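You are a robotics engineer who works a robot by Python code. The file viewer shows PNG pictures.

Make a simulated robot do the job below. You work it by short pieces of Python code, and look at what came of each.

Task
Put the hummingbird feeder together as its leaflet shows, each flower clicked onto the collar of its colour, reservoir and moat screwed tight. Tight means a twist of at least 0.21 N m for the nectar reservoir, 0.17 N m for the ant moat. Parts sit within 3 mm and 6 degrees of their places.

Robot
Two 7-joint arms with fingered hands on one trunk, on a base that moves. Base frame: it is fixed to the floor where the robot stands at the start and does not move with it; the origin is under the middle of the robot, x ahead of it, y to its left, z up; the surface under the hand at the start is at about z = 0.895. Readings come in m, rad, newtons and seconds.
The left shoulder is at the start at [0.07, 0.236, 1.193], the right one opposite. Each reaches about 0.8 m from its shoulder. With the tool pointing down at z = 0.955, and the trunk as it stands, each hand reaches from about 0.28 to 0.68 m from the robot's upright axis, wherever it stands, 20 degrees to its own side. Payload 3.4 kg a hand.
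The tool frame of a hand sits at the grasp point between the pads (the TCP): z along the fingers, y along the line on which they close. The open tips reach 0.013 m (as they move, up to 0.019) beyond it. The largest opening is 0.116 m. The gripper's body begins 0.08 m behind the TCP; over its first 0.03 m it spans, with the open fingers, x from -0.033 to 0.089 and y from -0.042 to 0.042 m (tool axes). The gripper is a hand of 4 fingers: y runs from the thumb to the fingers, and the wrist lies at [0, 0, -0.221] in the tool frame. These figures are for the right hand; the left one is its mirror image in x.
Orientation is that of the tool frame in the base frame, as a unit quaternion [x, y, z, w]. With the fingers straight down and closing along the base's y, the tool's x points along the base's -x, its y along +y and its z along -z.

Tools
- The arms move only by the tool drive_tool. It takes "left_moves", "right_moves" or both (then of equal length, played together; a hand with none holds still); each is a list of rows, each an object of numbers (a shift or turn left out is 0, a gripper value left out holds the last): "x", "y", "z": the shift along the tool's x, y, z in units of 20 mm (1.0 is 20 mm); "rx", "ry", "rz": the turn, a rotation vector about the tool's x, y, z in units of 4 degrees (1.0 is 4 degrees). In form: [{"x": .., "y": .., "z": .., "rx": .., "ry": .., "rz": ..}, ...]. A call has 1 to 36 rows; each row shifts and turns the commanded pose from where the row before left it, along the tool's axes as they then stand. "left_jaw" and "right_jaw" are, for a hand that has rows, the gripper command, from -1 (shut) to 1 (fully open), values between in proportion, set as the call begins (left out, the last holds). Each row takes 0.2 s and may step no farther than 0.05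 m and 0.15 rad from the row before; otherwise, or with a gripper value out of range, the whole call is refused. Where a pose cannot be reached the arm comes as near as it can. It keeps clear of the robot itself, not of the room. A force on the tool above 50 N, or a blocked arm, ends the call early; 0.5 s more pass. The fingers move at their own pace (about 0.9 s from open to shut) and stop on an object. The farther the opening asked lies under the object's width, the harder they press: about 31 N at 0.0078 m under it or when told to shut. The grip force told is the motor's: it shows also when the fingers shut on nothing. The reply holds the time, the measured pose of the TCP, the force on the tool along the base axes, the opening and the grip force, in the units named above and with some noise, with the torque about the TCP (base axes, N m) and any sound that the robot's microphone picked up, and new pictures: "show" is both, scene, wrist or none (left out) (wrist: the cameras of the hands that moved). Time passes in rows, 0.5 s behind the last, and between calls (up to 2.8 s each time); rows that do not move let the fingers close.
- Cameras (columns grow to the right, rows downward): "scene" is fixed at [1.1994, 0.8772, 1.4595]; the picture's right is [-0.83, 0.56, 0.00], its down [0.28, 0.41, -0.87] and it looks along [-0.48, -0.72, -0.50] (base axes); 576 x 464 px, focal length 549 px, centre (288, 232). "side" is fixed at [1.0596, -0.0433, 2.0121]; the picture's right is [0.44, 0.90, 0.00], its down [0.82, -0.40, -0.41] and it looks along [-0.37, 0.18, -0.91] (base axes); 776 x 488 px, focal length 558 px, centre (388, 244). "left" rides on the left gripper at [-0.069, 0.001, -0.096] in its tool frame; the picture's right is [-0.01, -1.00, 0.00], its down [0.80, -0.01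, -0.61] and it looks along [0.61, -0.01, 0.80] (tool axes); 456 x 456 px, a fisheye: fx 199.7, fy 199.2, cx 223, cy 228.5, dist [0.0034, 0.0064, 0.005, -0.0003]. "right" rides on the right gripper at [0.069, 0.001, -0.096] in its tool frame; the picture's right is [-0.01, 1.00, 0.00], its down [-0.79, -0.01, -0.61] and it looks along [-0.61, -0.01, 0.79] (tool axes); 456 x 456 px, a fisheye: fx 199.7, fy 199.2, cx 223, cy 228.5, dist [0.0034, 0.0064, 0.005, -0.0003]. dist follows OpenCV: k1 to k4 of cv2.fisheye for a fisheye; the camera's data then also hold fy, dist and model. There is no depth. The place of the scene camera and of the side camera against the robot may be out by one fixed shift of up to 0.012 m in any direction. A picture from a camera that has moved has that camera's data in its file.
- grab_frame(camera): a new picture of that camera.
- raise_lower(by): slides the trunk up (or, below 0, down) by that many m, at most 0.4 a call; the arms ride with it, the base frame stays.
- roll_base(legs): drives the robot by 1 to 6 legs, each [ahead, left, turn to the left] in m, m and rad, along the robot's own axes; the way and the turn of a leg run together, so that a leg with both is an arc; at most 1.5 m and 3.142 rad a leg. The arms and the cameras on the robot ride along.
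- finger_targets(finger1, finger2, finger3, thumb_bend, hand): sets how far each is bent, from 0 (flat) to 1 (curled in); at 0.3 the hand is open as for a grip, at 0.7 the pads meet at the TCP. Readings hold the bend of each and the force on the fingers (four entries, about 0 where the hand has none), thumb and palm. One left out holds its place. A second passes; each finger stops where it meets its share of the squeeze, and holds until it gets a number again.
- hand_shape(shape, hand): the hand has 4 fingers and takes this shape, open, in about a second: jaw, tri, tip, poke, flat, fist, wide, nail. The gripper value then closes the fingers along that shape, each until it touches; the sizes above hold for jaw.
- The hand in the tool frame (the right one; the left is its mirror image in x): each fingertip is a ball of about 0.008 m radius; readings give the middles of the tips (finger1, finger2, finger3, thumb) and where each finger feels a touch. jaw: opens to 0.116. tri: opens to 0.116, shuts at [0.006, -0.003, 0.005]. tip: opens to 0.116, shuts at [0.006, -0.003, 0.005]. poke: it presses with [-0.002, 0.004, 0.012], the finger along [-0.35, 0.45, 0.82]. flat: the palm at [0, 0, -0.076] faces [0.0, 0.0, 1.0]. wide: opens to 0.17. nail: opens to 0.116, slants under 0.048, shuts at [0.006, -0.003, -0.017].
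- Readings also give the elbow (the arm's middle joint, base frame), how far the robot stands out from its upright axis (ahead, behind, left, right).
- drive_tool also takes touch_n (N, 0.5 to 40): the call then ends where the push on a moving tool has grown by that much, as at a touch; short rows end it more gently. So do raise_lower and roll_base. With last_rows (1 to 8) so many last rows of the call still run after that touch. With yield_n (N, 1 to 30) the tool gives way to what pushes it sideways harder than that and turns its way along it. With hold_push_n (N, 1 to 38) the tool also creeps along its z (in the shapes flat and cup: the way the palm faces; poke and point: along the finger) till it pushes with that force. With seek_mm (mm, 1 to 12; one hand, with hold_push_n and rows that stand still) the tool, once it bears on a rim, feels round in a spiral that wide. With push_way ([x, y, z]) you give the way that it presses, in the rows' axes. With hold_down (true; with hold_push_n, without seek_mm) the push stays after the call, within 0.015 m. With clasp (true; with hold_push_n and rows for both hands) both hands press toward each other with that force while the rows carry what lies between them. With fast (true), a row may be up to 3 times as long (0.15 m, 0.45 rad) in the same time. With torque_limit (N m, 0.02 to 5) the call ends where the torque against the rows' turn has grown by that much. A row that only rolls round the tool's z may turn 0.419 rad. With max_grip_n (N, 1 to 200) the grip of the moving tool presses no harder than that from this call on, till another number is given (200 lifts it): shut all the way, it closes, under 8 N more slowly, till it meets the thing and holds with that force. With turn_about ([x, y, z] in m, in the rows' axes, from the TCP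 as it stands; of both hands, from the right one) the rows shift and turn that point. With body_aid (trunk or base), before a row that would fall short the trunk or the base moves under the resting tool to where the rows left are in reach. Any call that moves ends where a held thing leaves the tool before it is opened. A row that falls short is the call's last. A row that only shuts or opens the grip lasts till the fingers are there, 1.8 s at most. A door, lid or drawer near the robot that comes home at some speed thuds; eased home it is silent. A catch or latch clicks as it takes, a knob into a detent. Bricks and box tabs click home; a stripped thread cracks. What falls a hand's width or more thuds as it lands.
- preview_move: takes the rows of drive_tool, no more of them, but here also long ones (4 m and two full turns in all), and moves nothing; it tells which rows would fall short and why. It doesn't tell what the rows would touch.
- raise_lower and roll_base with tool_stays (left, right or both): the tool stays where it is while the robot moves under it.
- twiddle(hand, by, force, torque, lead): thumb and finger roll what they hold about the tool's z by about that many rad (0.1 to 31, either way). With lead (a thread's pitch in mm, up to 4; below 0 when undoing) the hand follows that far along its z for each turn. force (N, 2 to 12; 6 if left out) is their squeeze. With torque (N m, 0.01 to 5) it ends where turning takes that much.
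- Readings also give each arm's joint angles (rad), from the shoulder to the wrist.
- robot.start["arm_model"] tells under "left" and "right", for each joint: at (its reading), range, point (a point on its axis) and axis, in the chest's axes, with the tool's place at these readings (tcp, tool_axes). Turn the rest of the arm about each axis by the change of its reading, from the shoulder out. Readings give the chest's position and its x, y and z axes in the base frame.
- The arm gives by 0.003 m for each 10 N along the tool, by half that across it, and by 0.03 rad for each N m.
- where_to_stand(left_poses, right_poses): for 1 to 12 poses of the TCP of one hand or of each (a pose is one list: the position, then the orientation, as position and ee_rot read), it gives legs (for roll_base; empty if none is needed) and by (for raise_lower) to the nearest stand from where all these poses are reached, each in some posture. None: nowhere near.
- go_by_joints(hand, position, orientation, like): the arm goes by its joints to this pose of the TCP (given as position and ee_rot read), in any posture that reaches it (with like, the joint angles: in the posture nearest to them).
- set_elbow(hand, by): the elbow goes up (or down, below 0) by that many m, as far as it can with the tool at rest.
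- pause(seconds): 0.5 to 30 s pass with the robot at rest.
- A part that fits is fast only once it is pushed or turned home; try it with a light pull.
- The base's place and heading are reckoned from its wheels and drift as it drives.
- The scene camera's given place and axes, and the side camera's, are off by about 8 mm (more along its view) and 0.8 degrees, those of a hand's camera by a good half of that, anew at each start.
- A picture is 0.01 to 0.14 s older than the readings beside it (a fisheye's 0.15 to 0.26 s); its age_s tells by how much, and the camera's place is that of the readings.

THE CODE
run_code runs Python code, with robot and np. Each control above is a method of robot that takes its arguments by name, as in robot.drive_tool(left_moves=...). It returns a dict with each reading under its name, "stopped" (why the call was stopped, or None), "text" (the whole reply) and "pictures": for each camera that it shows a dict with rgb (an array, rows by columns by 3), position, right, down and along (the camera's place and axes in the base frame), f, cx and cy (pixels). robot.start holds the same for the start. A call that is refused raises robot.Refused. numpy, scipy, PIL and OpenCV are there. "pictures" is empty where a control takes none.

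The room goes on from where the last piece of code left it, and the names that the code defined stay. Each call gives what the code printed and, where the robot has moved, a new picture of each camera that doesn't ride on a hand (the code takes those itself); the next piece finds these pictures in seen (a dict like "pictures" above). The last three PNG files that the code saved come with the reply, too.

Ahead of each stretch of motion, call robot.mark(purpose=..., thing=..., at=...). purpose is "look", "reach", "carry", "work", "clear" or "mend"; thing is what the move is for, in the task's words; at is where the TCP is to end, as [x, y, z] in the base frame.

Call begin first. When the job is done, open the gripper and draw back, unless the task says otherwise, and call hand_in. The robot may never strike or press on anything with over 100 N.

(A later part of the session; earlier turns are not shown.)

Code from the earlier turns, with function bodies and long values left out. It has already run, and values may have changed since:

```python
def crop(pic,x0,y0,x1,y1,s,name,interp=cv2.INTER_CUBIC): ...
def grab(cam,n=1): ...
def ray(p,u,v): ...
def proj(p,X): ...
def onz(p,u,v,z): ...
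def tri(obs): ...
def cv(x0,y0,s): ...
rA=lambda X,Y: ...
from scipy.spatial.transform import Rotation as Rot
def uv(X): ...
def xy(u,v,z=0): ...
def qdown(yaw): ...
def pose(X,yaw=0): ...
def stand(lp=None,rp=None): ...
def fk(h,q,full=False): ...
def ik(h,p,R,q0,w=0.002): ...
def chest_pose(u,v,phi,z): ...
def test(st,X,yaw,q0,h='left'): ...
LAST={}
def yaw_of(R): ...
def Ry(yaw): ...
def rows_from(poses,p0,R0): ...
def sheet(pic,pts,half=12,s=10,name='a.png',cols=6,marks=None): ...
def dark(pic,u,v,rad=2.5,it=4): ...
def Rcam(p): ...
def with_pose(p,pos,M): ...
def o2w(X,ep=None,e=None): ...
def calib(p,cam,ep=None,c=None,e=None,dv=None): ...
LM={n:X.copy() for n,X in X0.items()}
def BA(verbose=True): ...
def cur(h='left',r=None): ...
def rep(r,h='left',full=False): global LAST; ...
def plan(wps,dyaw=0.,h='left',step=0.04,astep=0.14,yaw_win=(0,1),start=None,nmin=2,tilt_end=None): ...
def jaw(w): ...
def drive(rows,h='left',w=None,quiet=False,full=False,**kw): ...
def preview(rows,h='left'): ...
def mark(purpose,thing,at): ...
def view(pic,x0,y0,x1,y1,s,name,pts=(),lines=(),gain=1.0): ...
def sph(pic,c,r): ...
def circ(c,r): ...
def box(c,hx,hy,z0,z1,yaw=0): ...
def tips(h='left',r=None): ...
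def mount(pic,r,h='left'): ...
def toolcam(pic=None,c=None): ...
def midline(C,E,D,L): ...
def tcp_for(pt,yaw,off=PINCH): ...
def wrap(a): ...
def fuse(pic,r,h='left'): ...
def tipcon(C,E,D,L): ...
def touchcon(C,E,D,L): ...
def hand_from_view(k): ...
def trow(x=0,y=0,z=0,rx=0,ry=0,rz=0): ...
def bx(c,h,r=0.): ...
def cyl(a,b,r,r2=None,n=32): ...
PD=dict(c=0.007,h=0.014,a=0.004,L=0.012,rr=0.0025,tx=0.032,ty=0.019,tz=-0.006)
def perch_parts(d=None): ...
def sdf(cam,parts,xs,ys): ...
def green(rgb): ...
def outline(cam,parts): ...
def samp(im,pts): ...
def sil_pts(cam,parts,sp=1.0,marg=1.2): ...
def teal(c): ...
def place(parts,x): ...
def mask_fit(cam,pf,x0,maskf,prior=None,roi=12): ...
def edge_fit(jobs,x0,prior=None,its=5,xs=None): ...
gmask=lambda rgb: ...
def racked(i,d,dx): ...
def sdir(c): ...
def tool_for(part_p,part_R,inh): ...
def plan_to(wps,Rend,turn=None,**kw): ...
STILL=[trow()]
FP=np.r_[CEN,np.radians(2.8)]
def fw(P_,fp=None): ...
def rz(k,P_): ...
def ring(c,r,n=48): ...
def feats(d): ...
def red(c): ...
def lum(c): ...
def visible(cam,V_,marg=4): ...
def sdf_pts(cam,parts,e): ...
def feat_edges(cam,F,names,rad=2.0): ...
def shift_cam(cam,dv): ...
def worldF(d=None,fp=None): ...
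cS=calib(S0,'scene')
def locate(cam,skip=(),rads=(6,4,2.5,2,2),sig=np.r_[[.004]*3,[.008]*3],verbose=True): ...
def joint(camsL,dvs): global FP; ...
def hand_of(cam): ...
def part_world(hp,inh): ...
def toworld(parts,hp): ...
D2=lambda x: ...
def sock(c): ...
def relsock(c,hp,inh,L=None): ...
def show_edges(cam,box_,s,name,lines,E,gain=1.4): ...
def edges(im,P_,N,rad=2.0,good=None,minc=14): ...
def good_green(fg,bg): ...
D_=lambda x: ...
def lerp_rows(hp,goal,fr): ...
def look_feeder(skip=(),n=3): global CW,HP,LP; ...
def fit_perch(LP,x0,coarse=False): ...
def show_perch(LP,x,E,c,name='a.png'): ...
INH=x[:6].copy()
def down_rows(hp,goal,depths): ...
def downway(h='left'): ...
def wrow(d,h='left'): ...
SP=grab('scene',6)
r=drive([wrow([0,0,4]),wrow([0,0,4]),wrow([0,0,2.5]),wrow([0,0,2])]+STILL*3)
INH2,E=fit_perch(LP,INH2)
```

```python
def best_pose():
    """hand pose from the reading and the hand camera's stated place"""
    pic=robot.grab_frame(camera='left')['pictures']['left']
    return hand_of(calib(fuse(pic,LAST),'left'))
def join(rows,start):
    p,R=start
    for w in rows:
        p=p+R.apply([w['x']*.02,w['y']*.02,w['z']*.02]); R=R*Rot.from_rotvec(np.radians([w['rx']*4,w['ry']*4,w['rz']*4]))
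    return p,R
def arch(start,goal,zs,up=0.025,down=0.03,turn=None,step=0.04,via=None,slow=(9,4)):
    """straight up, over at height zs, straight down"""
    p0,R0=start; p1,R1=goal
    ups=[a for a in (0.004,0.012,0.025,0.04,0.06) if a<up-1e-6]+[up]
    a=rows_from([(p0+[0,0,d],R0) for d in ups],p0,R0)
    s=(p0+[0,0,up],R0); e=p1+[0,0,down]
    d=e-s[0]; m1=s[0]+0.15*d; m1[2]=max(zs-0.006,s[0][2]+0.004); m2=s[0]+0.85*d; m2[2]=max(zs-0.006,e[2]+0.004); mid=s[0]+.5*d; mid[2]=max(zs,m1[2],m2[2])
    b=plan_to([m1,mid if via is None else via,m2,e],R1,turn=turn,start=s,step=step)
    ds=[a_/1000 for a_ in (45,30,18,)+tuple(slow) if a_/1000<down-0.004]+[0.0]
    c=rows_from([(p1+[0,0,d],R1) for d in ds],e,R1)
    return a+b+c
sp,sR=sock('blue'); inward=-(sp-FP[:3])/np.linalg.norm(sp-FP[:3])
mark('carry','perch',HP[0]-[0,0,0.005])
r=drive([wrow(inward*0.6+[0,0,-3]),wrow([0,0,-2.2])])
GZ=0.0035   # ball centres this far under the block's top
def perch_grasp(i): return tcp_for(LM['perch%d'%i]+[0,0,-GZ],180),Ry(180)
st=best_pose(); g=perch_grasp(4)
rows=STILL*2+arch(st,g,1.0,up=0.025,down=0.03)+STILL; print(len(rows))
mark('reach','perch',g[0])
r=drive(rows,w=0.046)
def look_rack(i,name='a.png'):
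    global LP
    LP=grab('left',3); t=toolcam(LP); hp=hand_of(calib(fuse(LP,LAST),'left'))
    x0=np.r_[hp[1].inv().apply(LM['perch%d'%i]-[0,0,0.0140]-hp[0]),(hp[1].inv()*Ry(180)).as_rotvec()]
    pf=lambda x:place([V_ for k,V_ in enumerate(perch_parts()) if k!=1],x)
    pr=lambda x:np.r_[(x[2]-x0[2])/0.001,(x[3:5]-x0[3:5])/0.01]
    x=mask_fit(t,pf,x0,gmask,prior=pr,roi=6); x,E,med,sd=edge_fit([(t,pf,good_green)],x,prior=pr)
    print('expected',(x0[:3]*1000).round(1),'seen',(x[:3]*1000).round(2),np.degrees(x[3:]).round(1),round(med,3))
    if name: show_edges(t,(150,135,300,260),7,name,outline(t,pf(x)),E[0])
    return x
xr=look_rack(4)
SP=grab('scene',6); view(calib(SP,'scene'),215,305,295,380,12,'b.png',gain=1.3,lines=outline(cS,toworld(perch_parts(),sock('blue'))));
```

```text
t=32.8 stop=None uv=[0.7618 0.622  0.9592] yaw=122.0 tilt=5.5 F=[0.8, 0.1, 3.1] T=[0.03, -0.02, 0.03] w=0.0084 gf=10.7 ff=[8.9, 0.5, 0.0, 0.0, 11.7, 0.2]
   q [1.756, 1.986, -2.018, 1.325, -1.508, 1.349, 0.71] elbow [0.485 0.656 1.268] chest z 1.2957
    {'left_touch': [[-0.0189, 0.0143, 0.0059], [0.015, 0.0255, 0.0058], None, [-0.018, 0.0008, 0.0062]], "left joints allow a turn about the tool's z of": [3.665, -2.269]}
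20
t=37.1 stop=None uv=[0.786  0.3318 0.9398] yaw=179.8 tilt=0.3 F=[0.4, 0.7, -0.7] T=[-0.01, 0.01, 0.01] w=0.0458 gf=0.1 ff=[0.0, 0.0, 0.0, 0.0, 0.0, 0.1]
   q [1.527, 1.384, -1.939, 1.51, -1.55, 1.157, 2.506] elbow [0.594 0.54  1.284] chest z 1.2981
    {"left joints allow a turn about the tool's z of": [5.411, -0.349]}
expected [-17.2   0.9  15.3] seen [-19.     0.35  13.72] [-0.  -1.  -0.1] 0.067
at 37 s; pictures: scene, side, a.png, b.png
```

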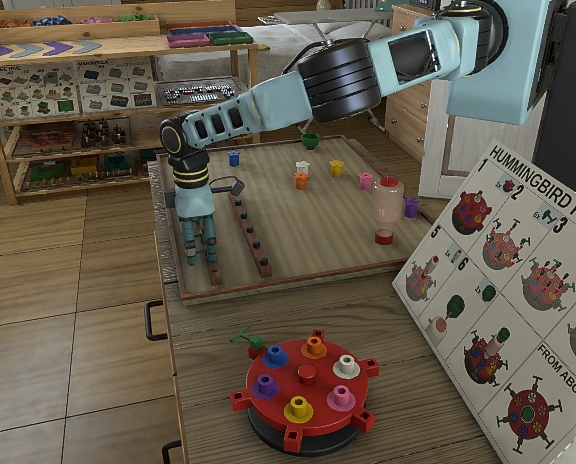

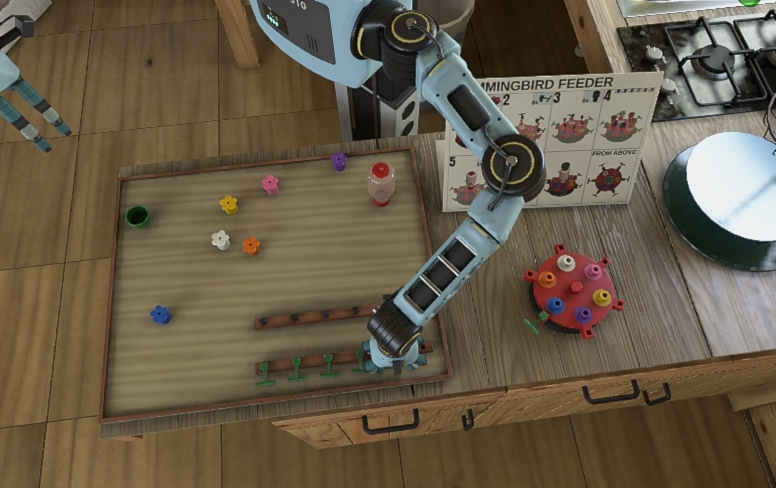

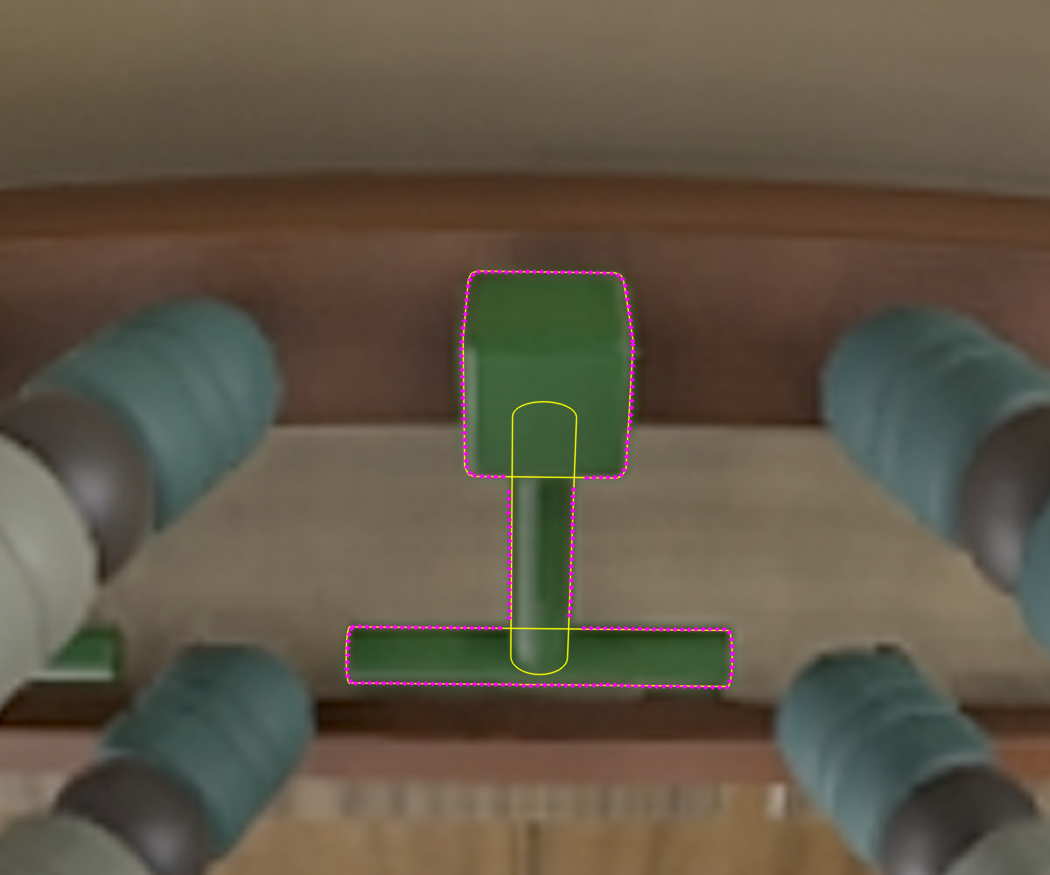

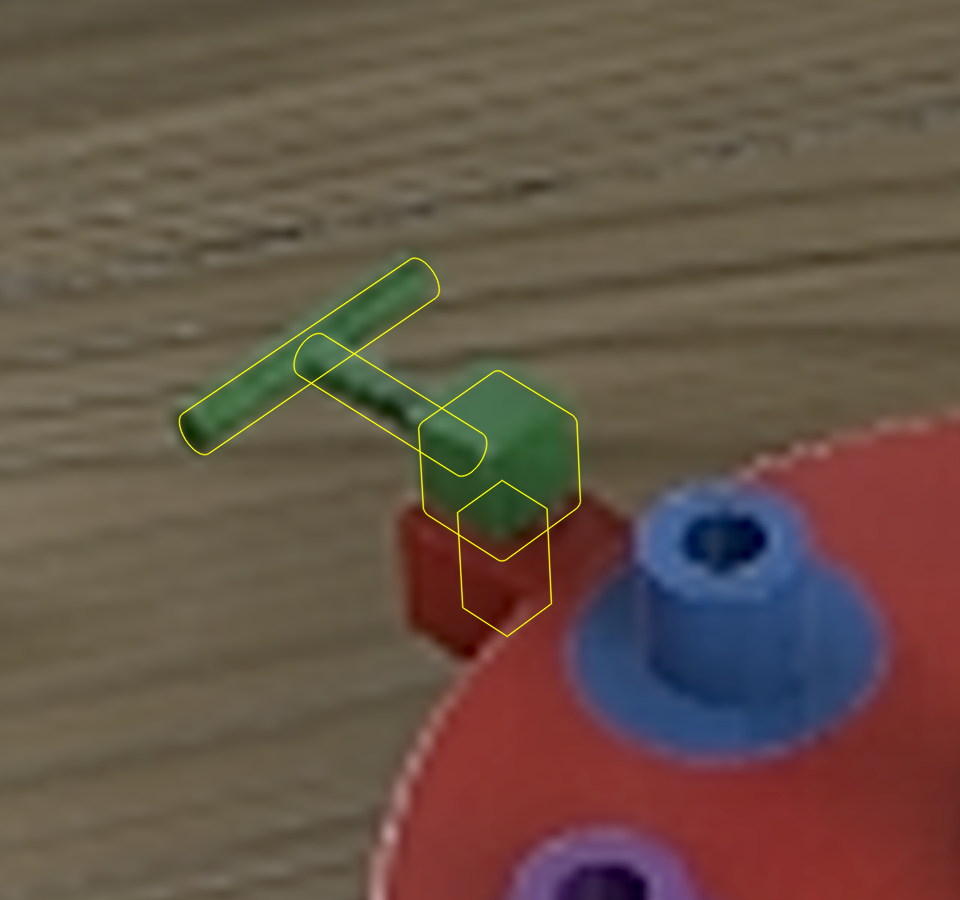

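```python
r=robot.finger_targets(finger1=0.682,thumb_bend=0.682,hand='left'); rep(r); print(r['left_fingertips'],r['left_bend'])
xr=look_rack(4)
```

```text
t=39.2 stop=None uv=[0.7869 0.332  0.9395] yaw=179.8 tilt=0.3 F=[-1.6, -2.0, 0.4] T=[-0.08, 0.02, 0.04] w=0.0098 gf=8.2 ff=[10.3, 0.1, 0.0, 0.1, 7.8, 0.0]
   q [1.527, 1.386, -1.937, 1.51, -1.55, 1.155, 2.503] elbow [0.594 0.54  1.284] chest z 1.2981
    {'left_mean force': [-0.38, -0.68, 0.0], 'left_touch': [[-0.0176, 0.0083, 0.0059], None, None, [-0.0173, -0.0063, 0.0051]], 'right_mean force': [0.14, -0.16, 0.18]}
[[-0.0189, 0.0128, 0.006], [0.019, 0.0303, 0.005], [0.0192, -0.0308, 0.0057], [-0.0179, -0.0123, 0.0045]] [0.66, 0.54, 0.54, 0.67]
expected [-17.9   1.1  15.1] seen [-19.13   0.18  12.97] [0.3 0.2 2.2] 0.085
at 39 s; pictures: scene, side, a.png
```

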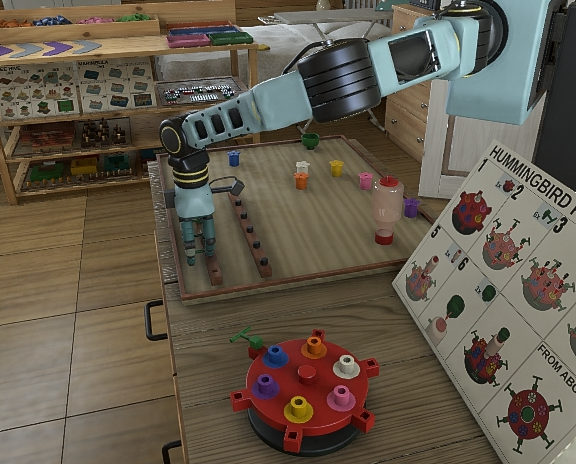

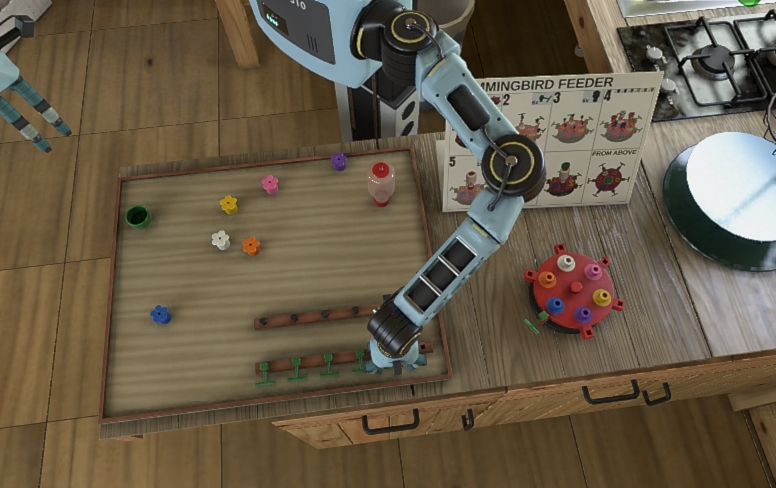

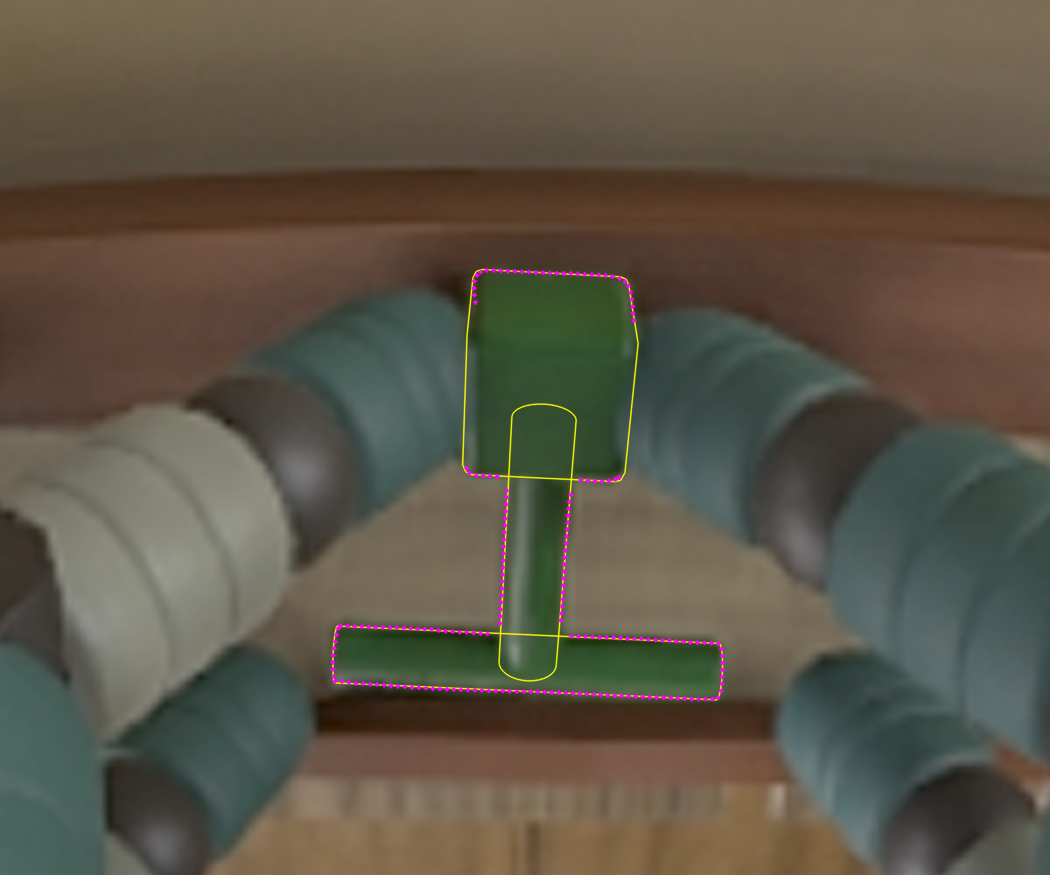

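```python
DONE=['blue']; DVS=[(122,xy(-0.0017,-0.0019,-0.0005))]
def feeder_off(yaw):
    """how far the seen hand lies from the read hand, near this yaw"""
    Y=np.radians([a for a,_ in DVS]); D=np.array([d for _,d in DVS]); y=np.radians(yaw)
    A=[];b=[]
    for a,d in zip(Y,D):
        A+=[[1,0,np.cos(a),-np.sin(a)],[0,1,np.sin(a),np.cos(a)]]; b+=[d[0],d[1]]
    A+=[[0,0,.5,0],[0,0,0,.5]]; b+=[0,0]
    s=np.linalg.lstsq(np.array(A),np.array(b),rcond=None)[0]
    return np.array([s[0]+np.cos(y)*s[2]-np.sin(y)*s[3],s[1]+np.sin(y)*s[2]+np.cos(y)*s[3],D[:,2].mean()])
def look_feeder(skip=(),n=3,rec=True):
    global LP,HP,CW
    LP=grab('left',n); c=calib(fuse(LP,LAST),'left'); h0=hand_of(c); CW,dv=locate(shift_cam(c,np.r_[feeder_off(yaw_of(h0[1])),0,0,0]),skip,verbose=False); HP=hand_of(CW)
    print('seen-read mm',uv(HP[0]-h0[0])*1000,'deg',np.degrees(uv((HP[1]*h0[1].inv()).as_rotvec())).round(2),'| vs picture pose',uv(HP[0]-hand_of(calib(LP,'left'))[0])*1000)
    if rec: DVS.append((yaw_of(h0[1]),HP[0]-h0[0]))
    return LP
def carry_perch(c,inh,turn=None,hover=0.007,zs=1.012):
    global INH
    sp,sR=sock(c); g=tool_for(sp+[0,0,PD['L']+hover],sR,inh); g=(g[0]-feeder_off(yaw_of(g[1])),g[1])
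    st=best_pose(); rows=arch(st,g,zs,up=0.03,down=0.018,turn=turn)+STILL*2
    mark('carry','perch',g[0]); print(len(rows),'rows')
    while len(rows)>36:
        drive(rows[:len(rows)-30]); rows=rows[len(rows)-30:]
    r=drive(rows)
    look_feeder(skip=['sock_'+k for k in DONE+[c]]); INH,E=fit_perch(LP,inh,coarse=True); relsock(c,HP,INH); show_perch(LP,INH,E,c)
carry_perch('purple',np.r_[-0.019,0.0003,0.0135,0,0,np.radians(1.5)])
```

```text
21 rows
t=44.2 stop=None uv=[0.8057 0.7169 0.9839] yaw=184.4 tilt=0.2 F=[-0.1, -0.7, 0.3] T=[-0.01, -0.04, -0.01] w=0.0097 gf=8.7 ff=[9.4, 0.1, 0.0, 0.0, 9.2, 0.0]
   q [1.805, 1.85, -2.03, 0.855, -1.468, 1.354, 1.468] elbow [0.516 0.639 1.271] chest z 1.2929
    {'left_mean force': [0.06, 0.03, -0.22], 'left_touch': [[-0.0177, 0.0073, 0.0054], None, None, [-0.0181, -0.0064, 0.0048]], 'right_mean force': [0.05, 0.16, 0.1], "left joints allow a turn about the tool's z of": [4.363, -1.396]}
seen-read mm [-0.9006 -1.7162 -0.8637] deg [-0.01 -0.12 -0.06] | vs picture pose [-1.4053 -1.2745 -0.6429]
in hand [-18.22   0.01  13.55] [4.36 1.35 2.97] med 0.05 194
tip in socket frame (out, side, down) mm [ 1.34 -0.01 -9.1 ] block [  1.02   1.12 -23.65] rot deg [4.49 1.23 1.41]
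at 44 s; pictures: scene, side, a.png
```

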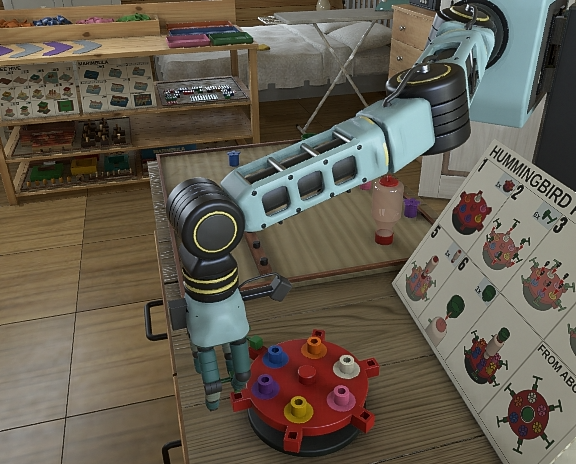

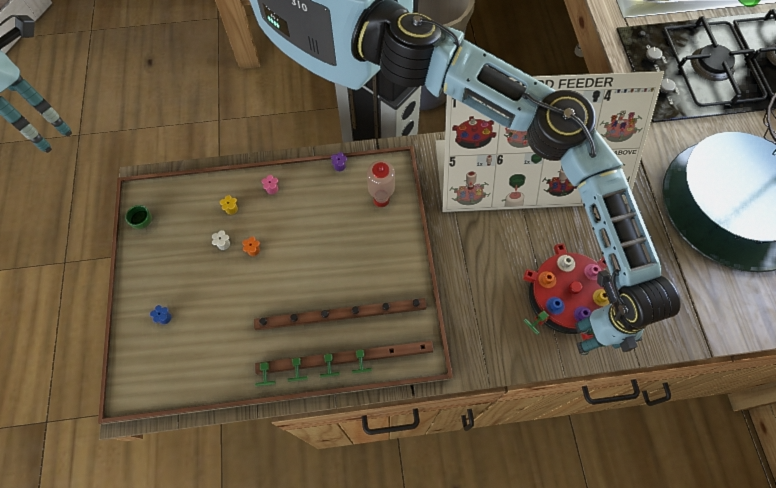

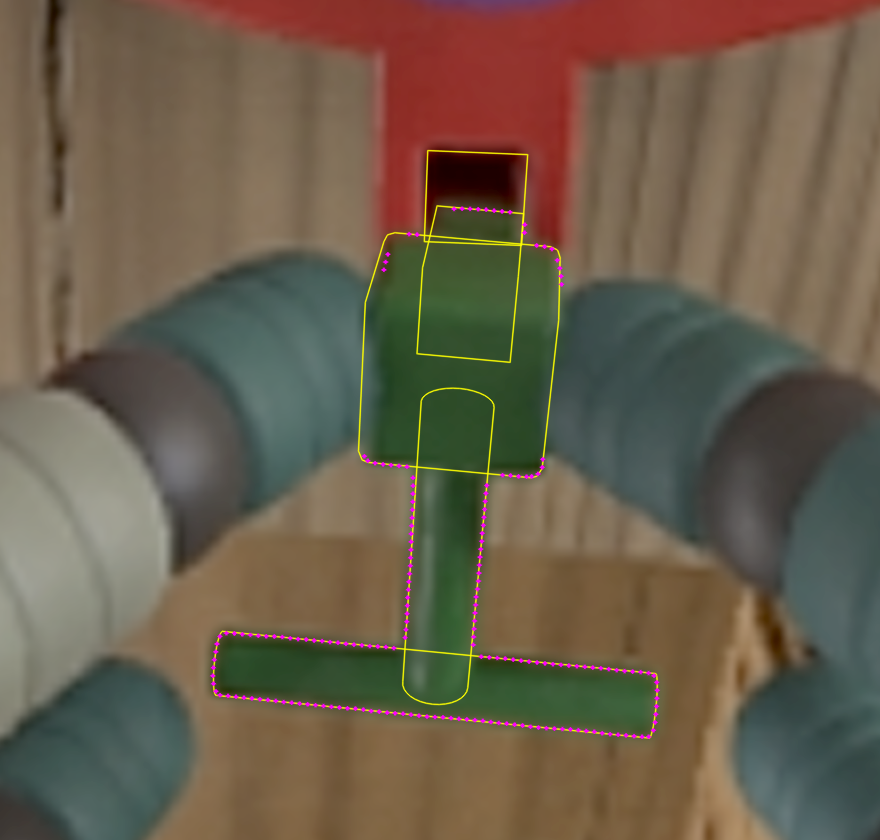

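```python
def near_perch(c,h=0.003):
    global INH
    sp,sR=sock(c); goal=tool_for(sp+[0,0,PD['L']+h],sR,INH)
    r=drive(lerp_rows(HP,goal,[(.6,.2),(1,.55),(1,1)])+STILL*2)
    look_feeder(skip=['sock_'+k for k in DONE+[c]]); INH,E=fit_perch(LP,INH); relsock(c,HP,INH); show_perch(LP,INH,E,c)
near_perch('purple')
```

```text
t=45.2 stop=None uv=[0.8046 0.7197 0.9771] yaw=185.8 tilt=4.4 F=[0.0, 0.6, -0.5] T=[-0.02, 0.0, 0.02] w=0.0097 gf=9.4 ff=[9.3, 0.0, 0.0, 0.0, 9.3, 0.0]
   q [1.871, 1.784, -2.18, 0.684, -1.293, 1.361, 1.365] elbow [0.53  0.625 1.268] chest z 1.2929
    {'left_mean force': [-0.3, -0.16, -1.03], 'left_touch': [[-0.0179, 0.0081, 0.0051], None, None, [-0.0178, -0.0058, 0.0049]], 'right_mean force': [-0.36, -0.24, -0.2], "left joints allow a turn about the tool's z of": [4.363, -1.571]}
seen-read mm [-1.5157 -2.3742 -0.3061] deg [-0.1  -0.11 -0.  ] | vs picture pose [-1.8008 -2.046   0.1423]
in hand [-18.83   0.11  12.61] [4.61 0.79 2.76] med 0.061 195
tip in socket frame (out, side, down) mm [-1.78  0.18 -3.99] block [ -1.67   0.28 -18.59] rot deg [ 0.38 -0.44 -0.37]
at 45 s; pictures: scene, side, a.png
```

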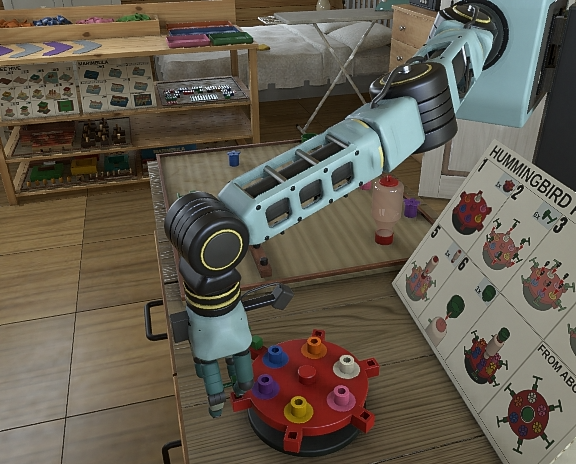

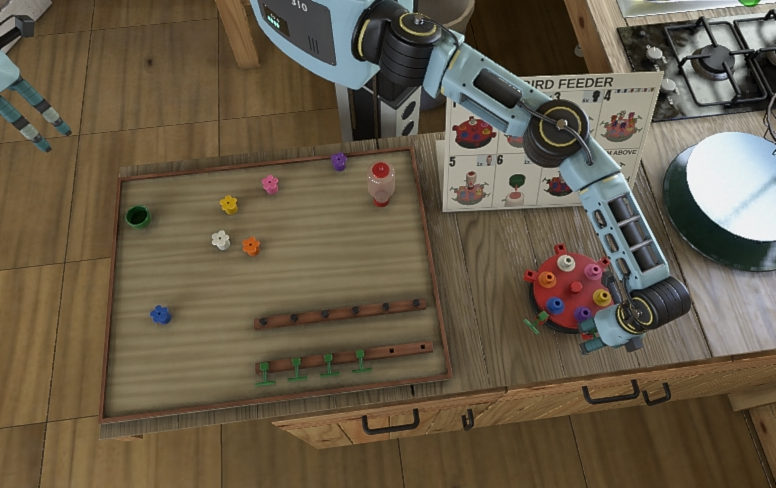

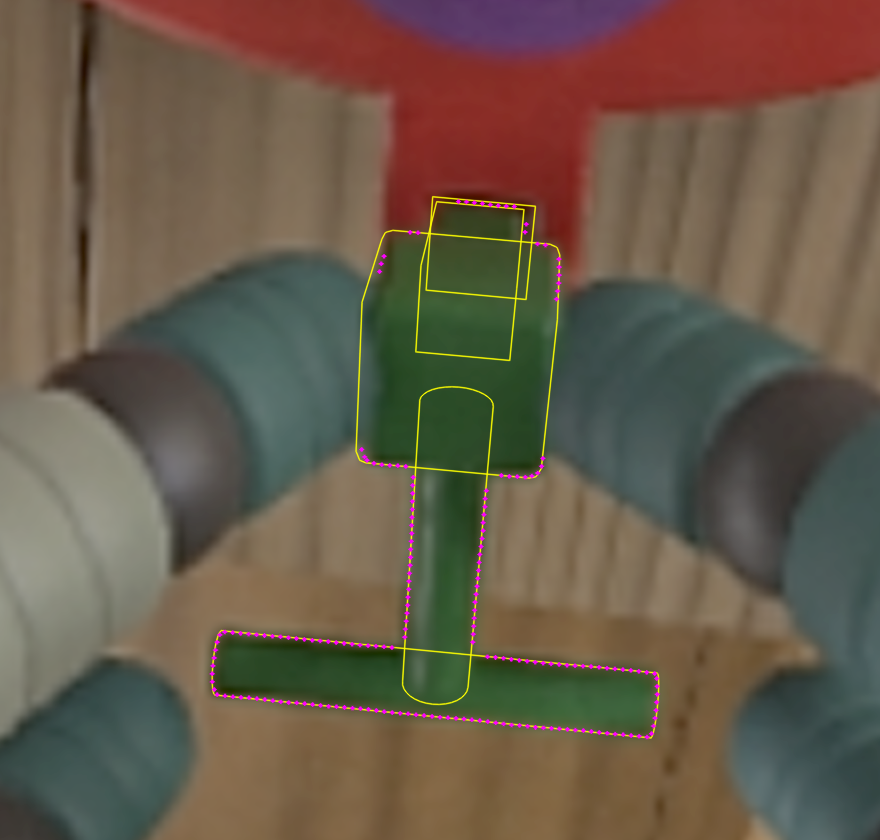

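```python
def along_sight(inh,z):
    c=toolcam()['position']; x=inh.copy(); x[:3]=c+(inh[:3]-c)*(z-c[2])/(inh[2]-c[2]); return x
def insert_perch(c,inh):
    sp,sR=sock(c); goal=tool_for(sp,sR,inh); Lm=PD['L']*1000
    h0=(HP[0]-goal[0])[2]*1000
    ds=[d for d in (Lm+5,Lm+2.5) if d<h0-0.5] or [h0-0.3]
    ds+=[Lm+1,Lm-.6,Lm-2.2,Lm-4.5,7,4.2,2.2,0.8,-0.4,-1.4,-2.2]
    mark('work','perch',goal[0])
    r=drive(down_rows(HP,goal,ds)+STILL,touch_n=3)
    look_feeder(skip=['sock_'+k for k in DONE+[c]],rec=False); x,E=fit_perch(LP,inh); relsock(c,HP,x); show_perch(LP,x,E,c)
    return x
INH=along_sight(INH,0.0136); relsock('purple',HP,INH)
xi=insert_perch('purple',INH)
```

```text
tip in socket frame (out, side, down) mm [-1.35  0.21 -2.99] block [ -1.24   0.3  -17.59] rot deg [ 0.38 -0.44 -0.37]
t=47.9 stop=stopped in row 11 (left hand): the force on the tool changed by as much as was asked; the commanded pose now lies on the row's line, as far along as the tool got uv=[0.8072 0.7193 0.961 ] yaw=185.3 tilt=4.3 F=[0.4, -0.7, 1.7] T=[0.03, 0.03, 0.01] w=0.0112 gf=4.4 ff=[4.8, 0.0, 0.1, 0.0, 3.7, 0.0]
   q [1.915, 1.744, -2.353, 0.63, -1.166, 1.302, 1.316] elbow [0.538 0.619 1.263] chest z 1.2929
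    {'left_touch': [[-0.0188, 0.0075, 0.0047], None, None, [-0.0215, -0.0071, 0.0068]], "left joints allow a turn about the tool's z of": [4.189, -1.745], 'stopped in row 11 (left hand)': "the force on the tool changed by as much as was asked; the commanded pose now lies on the row's line, as far along as the tool got"}
seen-read mm [-2.1911 -2.0006 -0.3914] deg [-0.02 -0.05 -0.03] | vs picture pose [-1.9769 -2.1785  0.0666]
in hand [-18.35  -0.03  13.34] [3.54 3.12 1.31] med 0.059 182
tip in socket frame (out, side, down) mm [ 0.86 -0.21 13.04] block [ 0.3  -0.38 -1.54] rot deg [-0.68  2.18 -1.36]
at 48 s; pictures: scene, side, a.png
```

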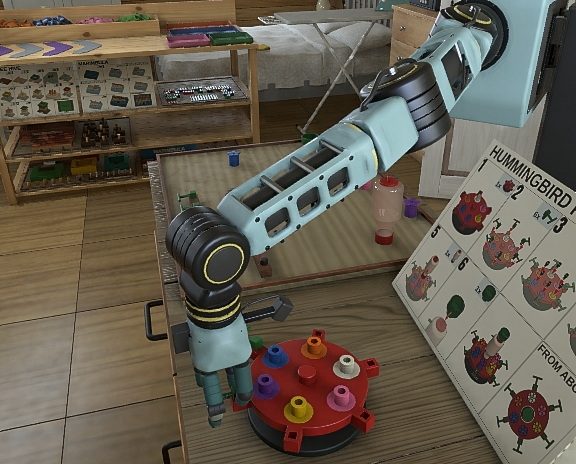

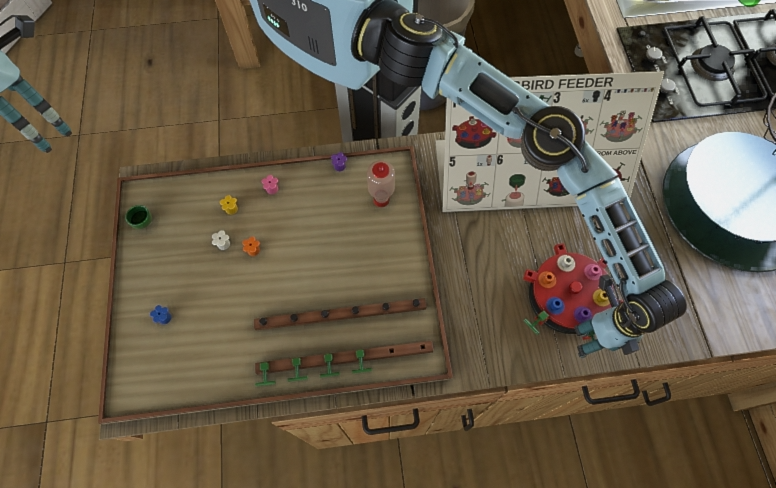

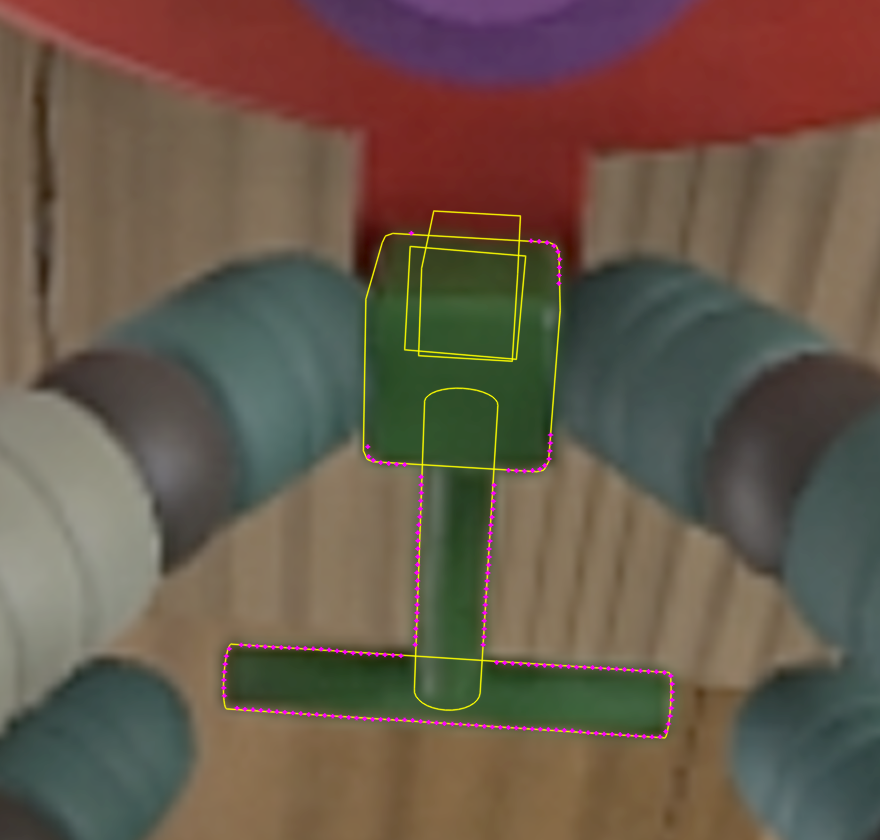

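```python
def next_perch(i,turn=None,zs=1.003):
    st=best_pose(); g=perch_grasp(i); g=(g[0]+RACK_OFF,g[1])
    rows=STILL*2+arch(st,g,zs,up=0.025,down=0.03,turn=turn)+STILL; print(len(rows),'rows')
    mark('reach','perch',g[0]); w=0.046
    while len(rows)>36:
        drive(rows[:len(rows)-30],w=w); rows=rows[len(rows)-30:]; w=None
    r=drive(rows,w=w)
    return look_rack(i)
RACK_OFF=xy(0,0,0.0005)
DONE.append('purple')
xr=next_perch(3)
SP=grab('scene',6); view(calib(SP,'scene'),185,305,305,425,9,'b.png',gain=1.3,lines=outline(cS,toworld(perch_parts(),sock('purple'))));
```

```text
23 rows
t=52.8 stop=None uv=[0.7844 0.2687 0.9454] yaw=180.1 tilt=0.4 F=[-0.6, 0.1, 1.0] T=[-0.03, 0.01, 0.01] w=0.046 gf=0.0 ff=[0.0, 0.0, 0.0, 0.0, 0.1, 0.0]
   q [1.524, 1.22, -1.911, 1.447, -1.539, 1.18, 2.609] elbow [0.613 0.502 1.281] chest z 1.2954
    {"left joints allow a turn about the tool's z of": [5.585, -0.349]}
expected [-16.5  -0.6  20.2] seen [-17.9   -0.27  19.92] [-0.4 -1.   0. ] 0.055
at 53 s; pictures: scene, side, a.png, b.png
```

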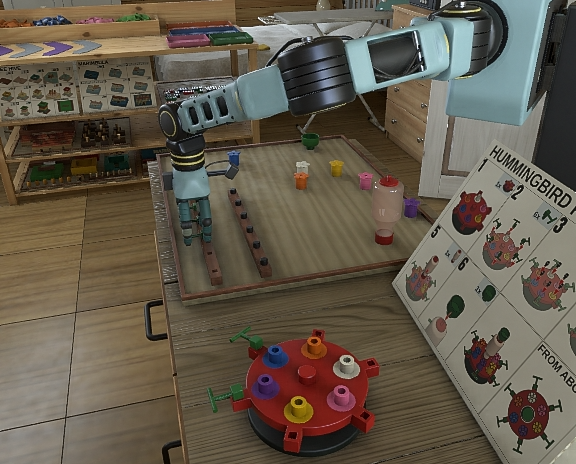

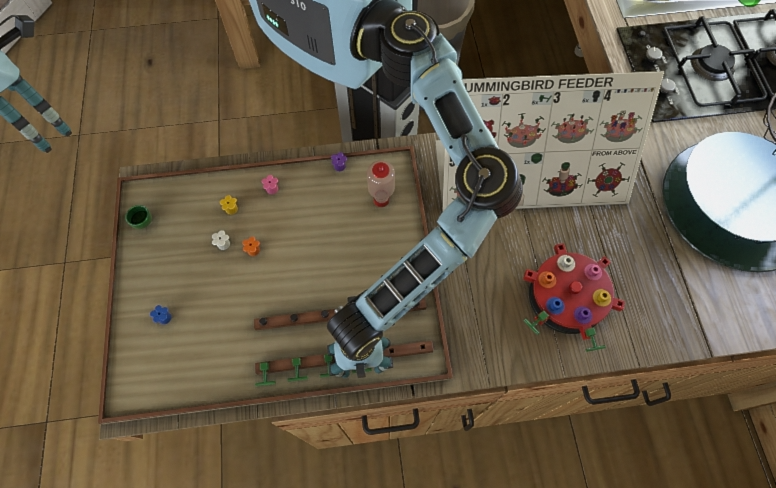

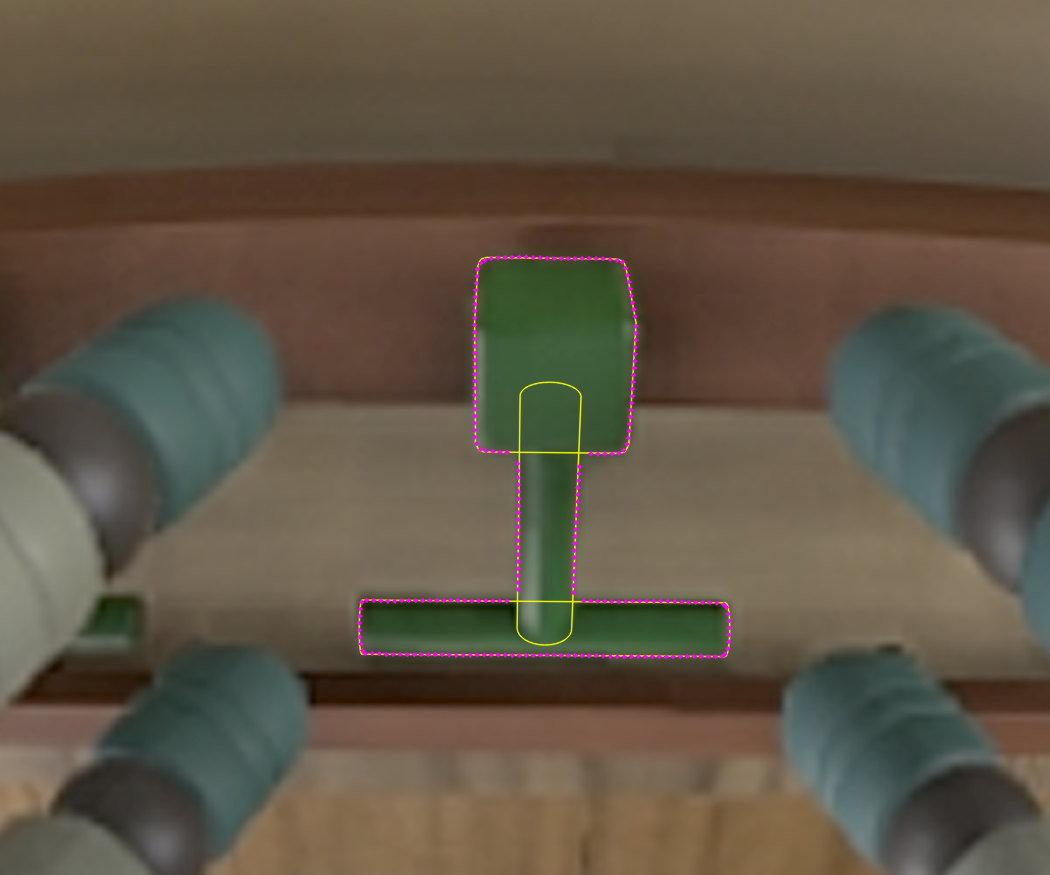

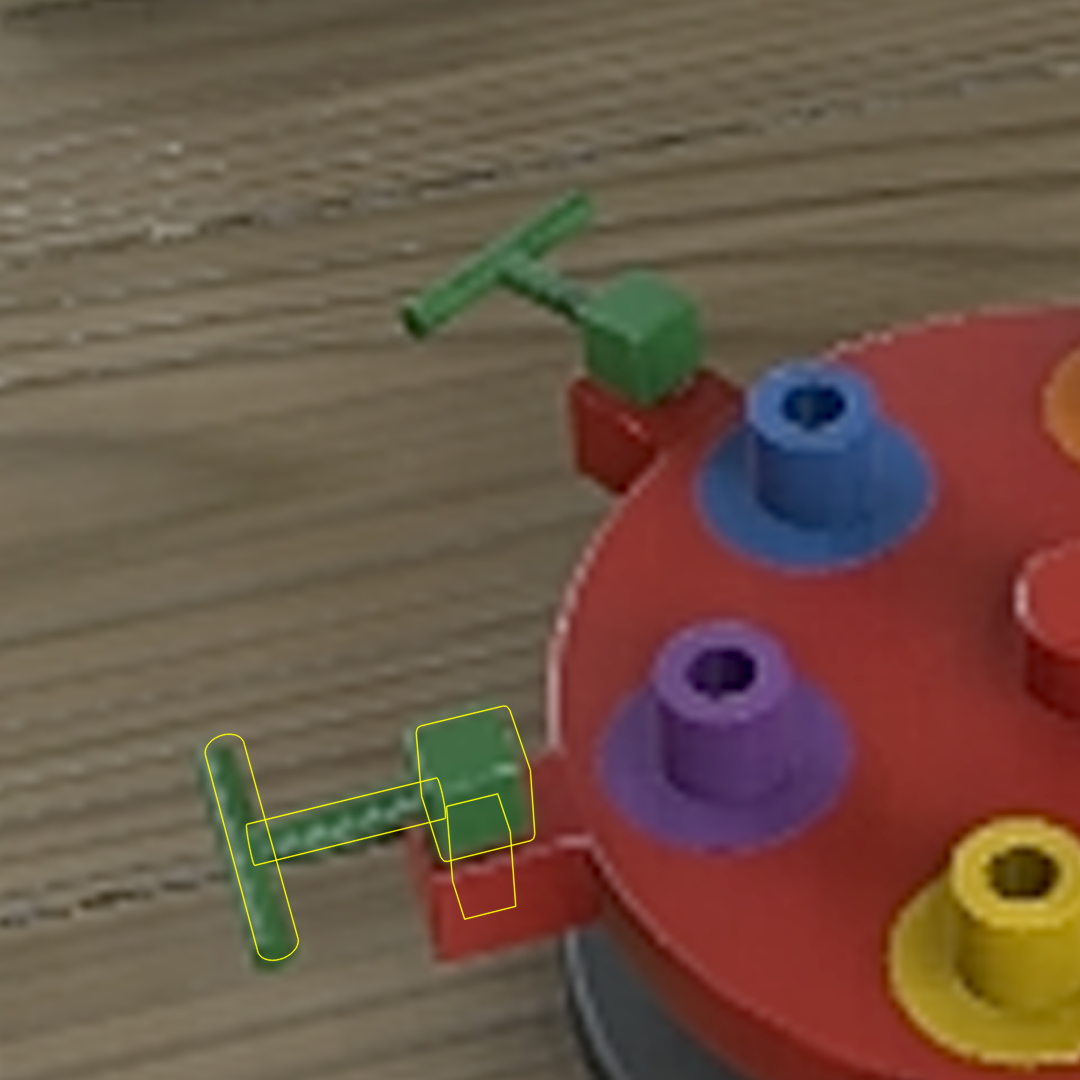

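```python
def settle_and_pinch(i,xr):
    d=(xr[:3]-[-0.019,0.0003,0.0143])*1000
    if abs(d[0])>1.5 or abs(d[1])>1.0 or d[2]>1.3 or d[2]<-1.0:
        n=1 if np.abs(d).max()<4 else 2
        drive([trow(*(d/n))]*n)
    r=robot.finger_targets(finger1=0.682,thumb_bend=0.682,hand='left'); rep(r)
    ff=r['left_finger forces']; assert ff[0]>4 and ff[4]>4 and r['left_grip_width']>0.006
    return look_rack(i,None)
xr=settle_and_pinch(3,xr)
def guess(xr): return np.r_[xr[0]+0.0005,0.0001,xr[2]+0.0004,np.radians([4.4,1.0,2.7])]
carry_perch('yellow',guess(xr),hover=0.004)
```

```text
t=53.5 stop=None uv=[0.7859 0.2698 0.9394] yaw=180.1 tilt=0.5 F=[0.4, 0.1, 0.6] T=[0.04, -0.04, -0.02] w=0.046 gf=0.0 ff=[0.1, 0.1, 0.0, 0.0, 0.6, 0.1]
   q [1.51, 1.215, -1.913, 1.435, -1.539, 1.162, 2.602] elbow [0.615 0.499 1.28 ] chest z 1.2954
    {'left_touch': [None, None, None, [-0.0167, -0.0345, 0.014]], "left joints allow a turn about the tool's z of": [5.585, -0.349]}
t=54.9 stop=None uv=[0.7867 0.268  0.9393] yaw=179.8 tilt=0.5 F=[-0.8, -2.2, 2.5] T=[-0.07, 0.09, 0.06] w=0.0112 gf=4.2 ff=[5.3, 0.1, 0.0, 0.0, 2.4, 0.0]
   q [1.508, 1.211, -1.909, 1.426, -1.529, 1.164, 2.592] elbow [0.613 0.499 1.276] chest z 1.2954
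    {'left_mean force': [-0.05, 1.3, 3.21], 'left_touch': [[-0.0174, 0.0103, 0.0092], None, None, [-0.0194, -0.0069, 0.0023]], 'right_mean force': [-0.05, 0.12, -0.01]}
Traceback (most recent call last):
  File "code46", line 10, in <module>
    xr=settle_and_pinch(3,xr)
  File "code46", line 8, in settle_and_pinch
    ff=r['left_finger forces']; assert ff[0]>4 and ff[4]>4 and r['left_grip_width']>0.006
                                       ^^^^^^^^^^^^^^^^^^^^^^^^^^^^^^^^^^^^^^^^^^^^^^^^^^
AssertionError
at 55 s; pictures: scene, side
```

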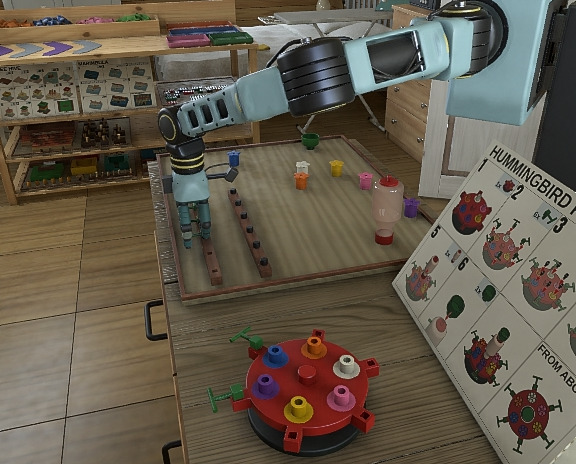

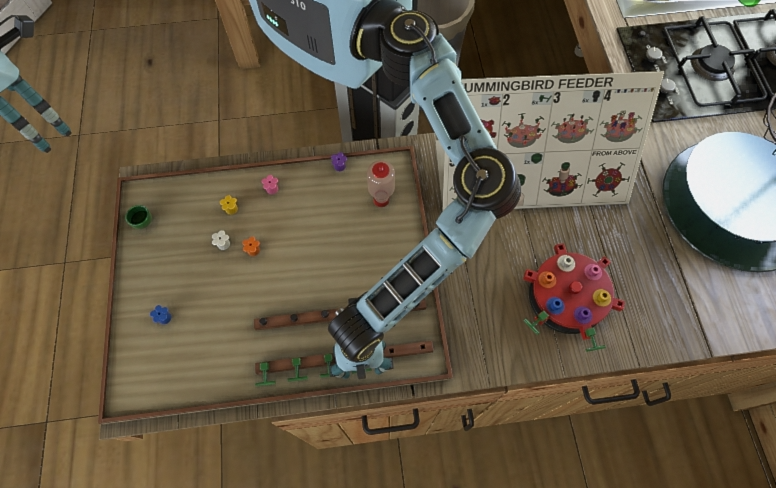

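```python
r=robot.finger_targets(finger1=0.684,thumb_bend=0.684,hand='left'); rep(r); print(r['left_fingertips'],r['left_bend'])
xr=look_rack(3)
```

```text
t=55.9 stop=None uv=[0.7855 0.2708 0.9407] yaw=180.1 tilt=0.3 F=[-1.5, 0.3, 5.3] T=[0.13, 0.07, -0.01] w=0.0098 gf=8.2 ff=[6.2, 0.0, 0.0, 0.1, 10.6, 0.0]
   q [1.51, 1.211, -1.909, 1.422, -1.527, 1.171, 2.592] elbow [0.613 0.499 1.276] chest z 1.295
    {'left_mean force': [-1.22, -0.18, 3.1], 'left_touch': [[-0.0181, 0.0073, 0.0066], None, None, [-0.0194, -0.009, 0.0086]], 'right_mean force': [-0.02, 0.2, -0.12]}
[[-0.0186, 0.0132, 0.0049], [0.0187, 0.0328, 0.0055], [0.0196, -0.0317, 0.005], [-0.0172, -0.0122, 0.0057]] [0.66, 0.54, 0.54, 0.69]
expected [-16.4   1.8  15.8] seen [-17.61   1.06  13.47] [-3.7  0.7  1.1] 0.061
at 56 s; pictures: scene, side, a.png
```

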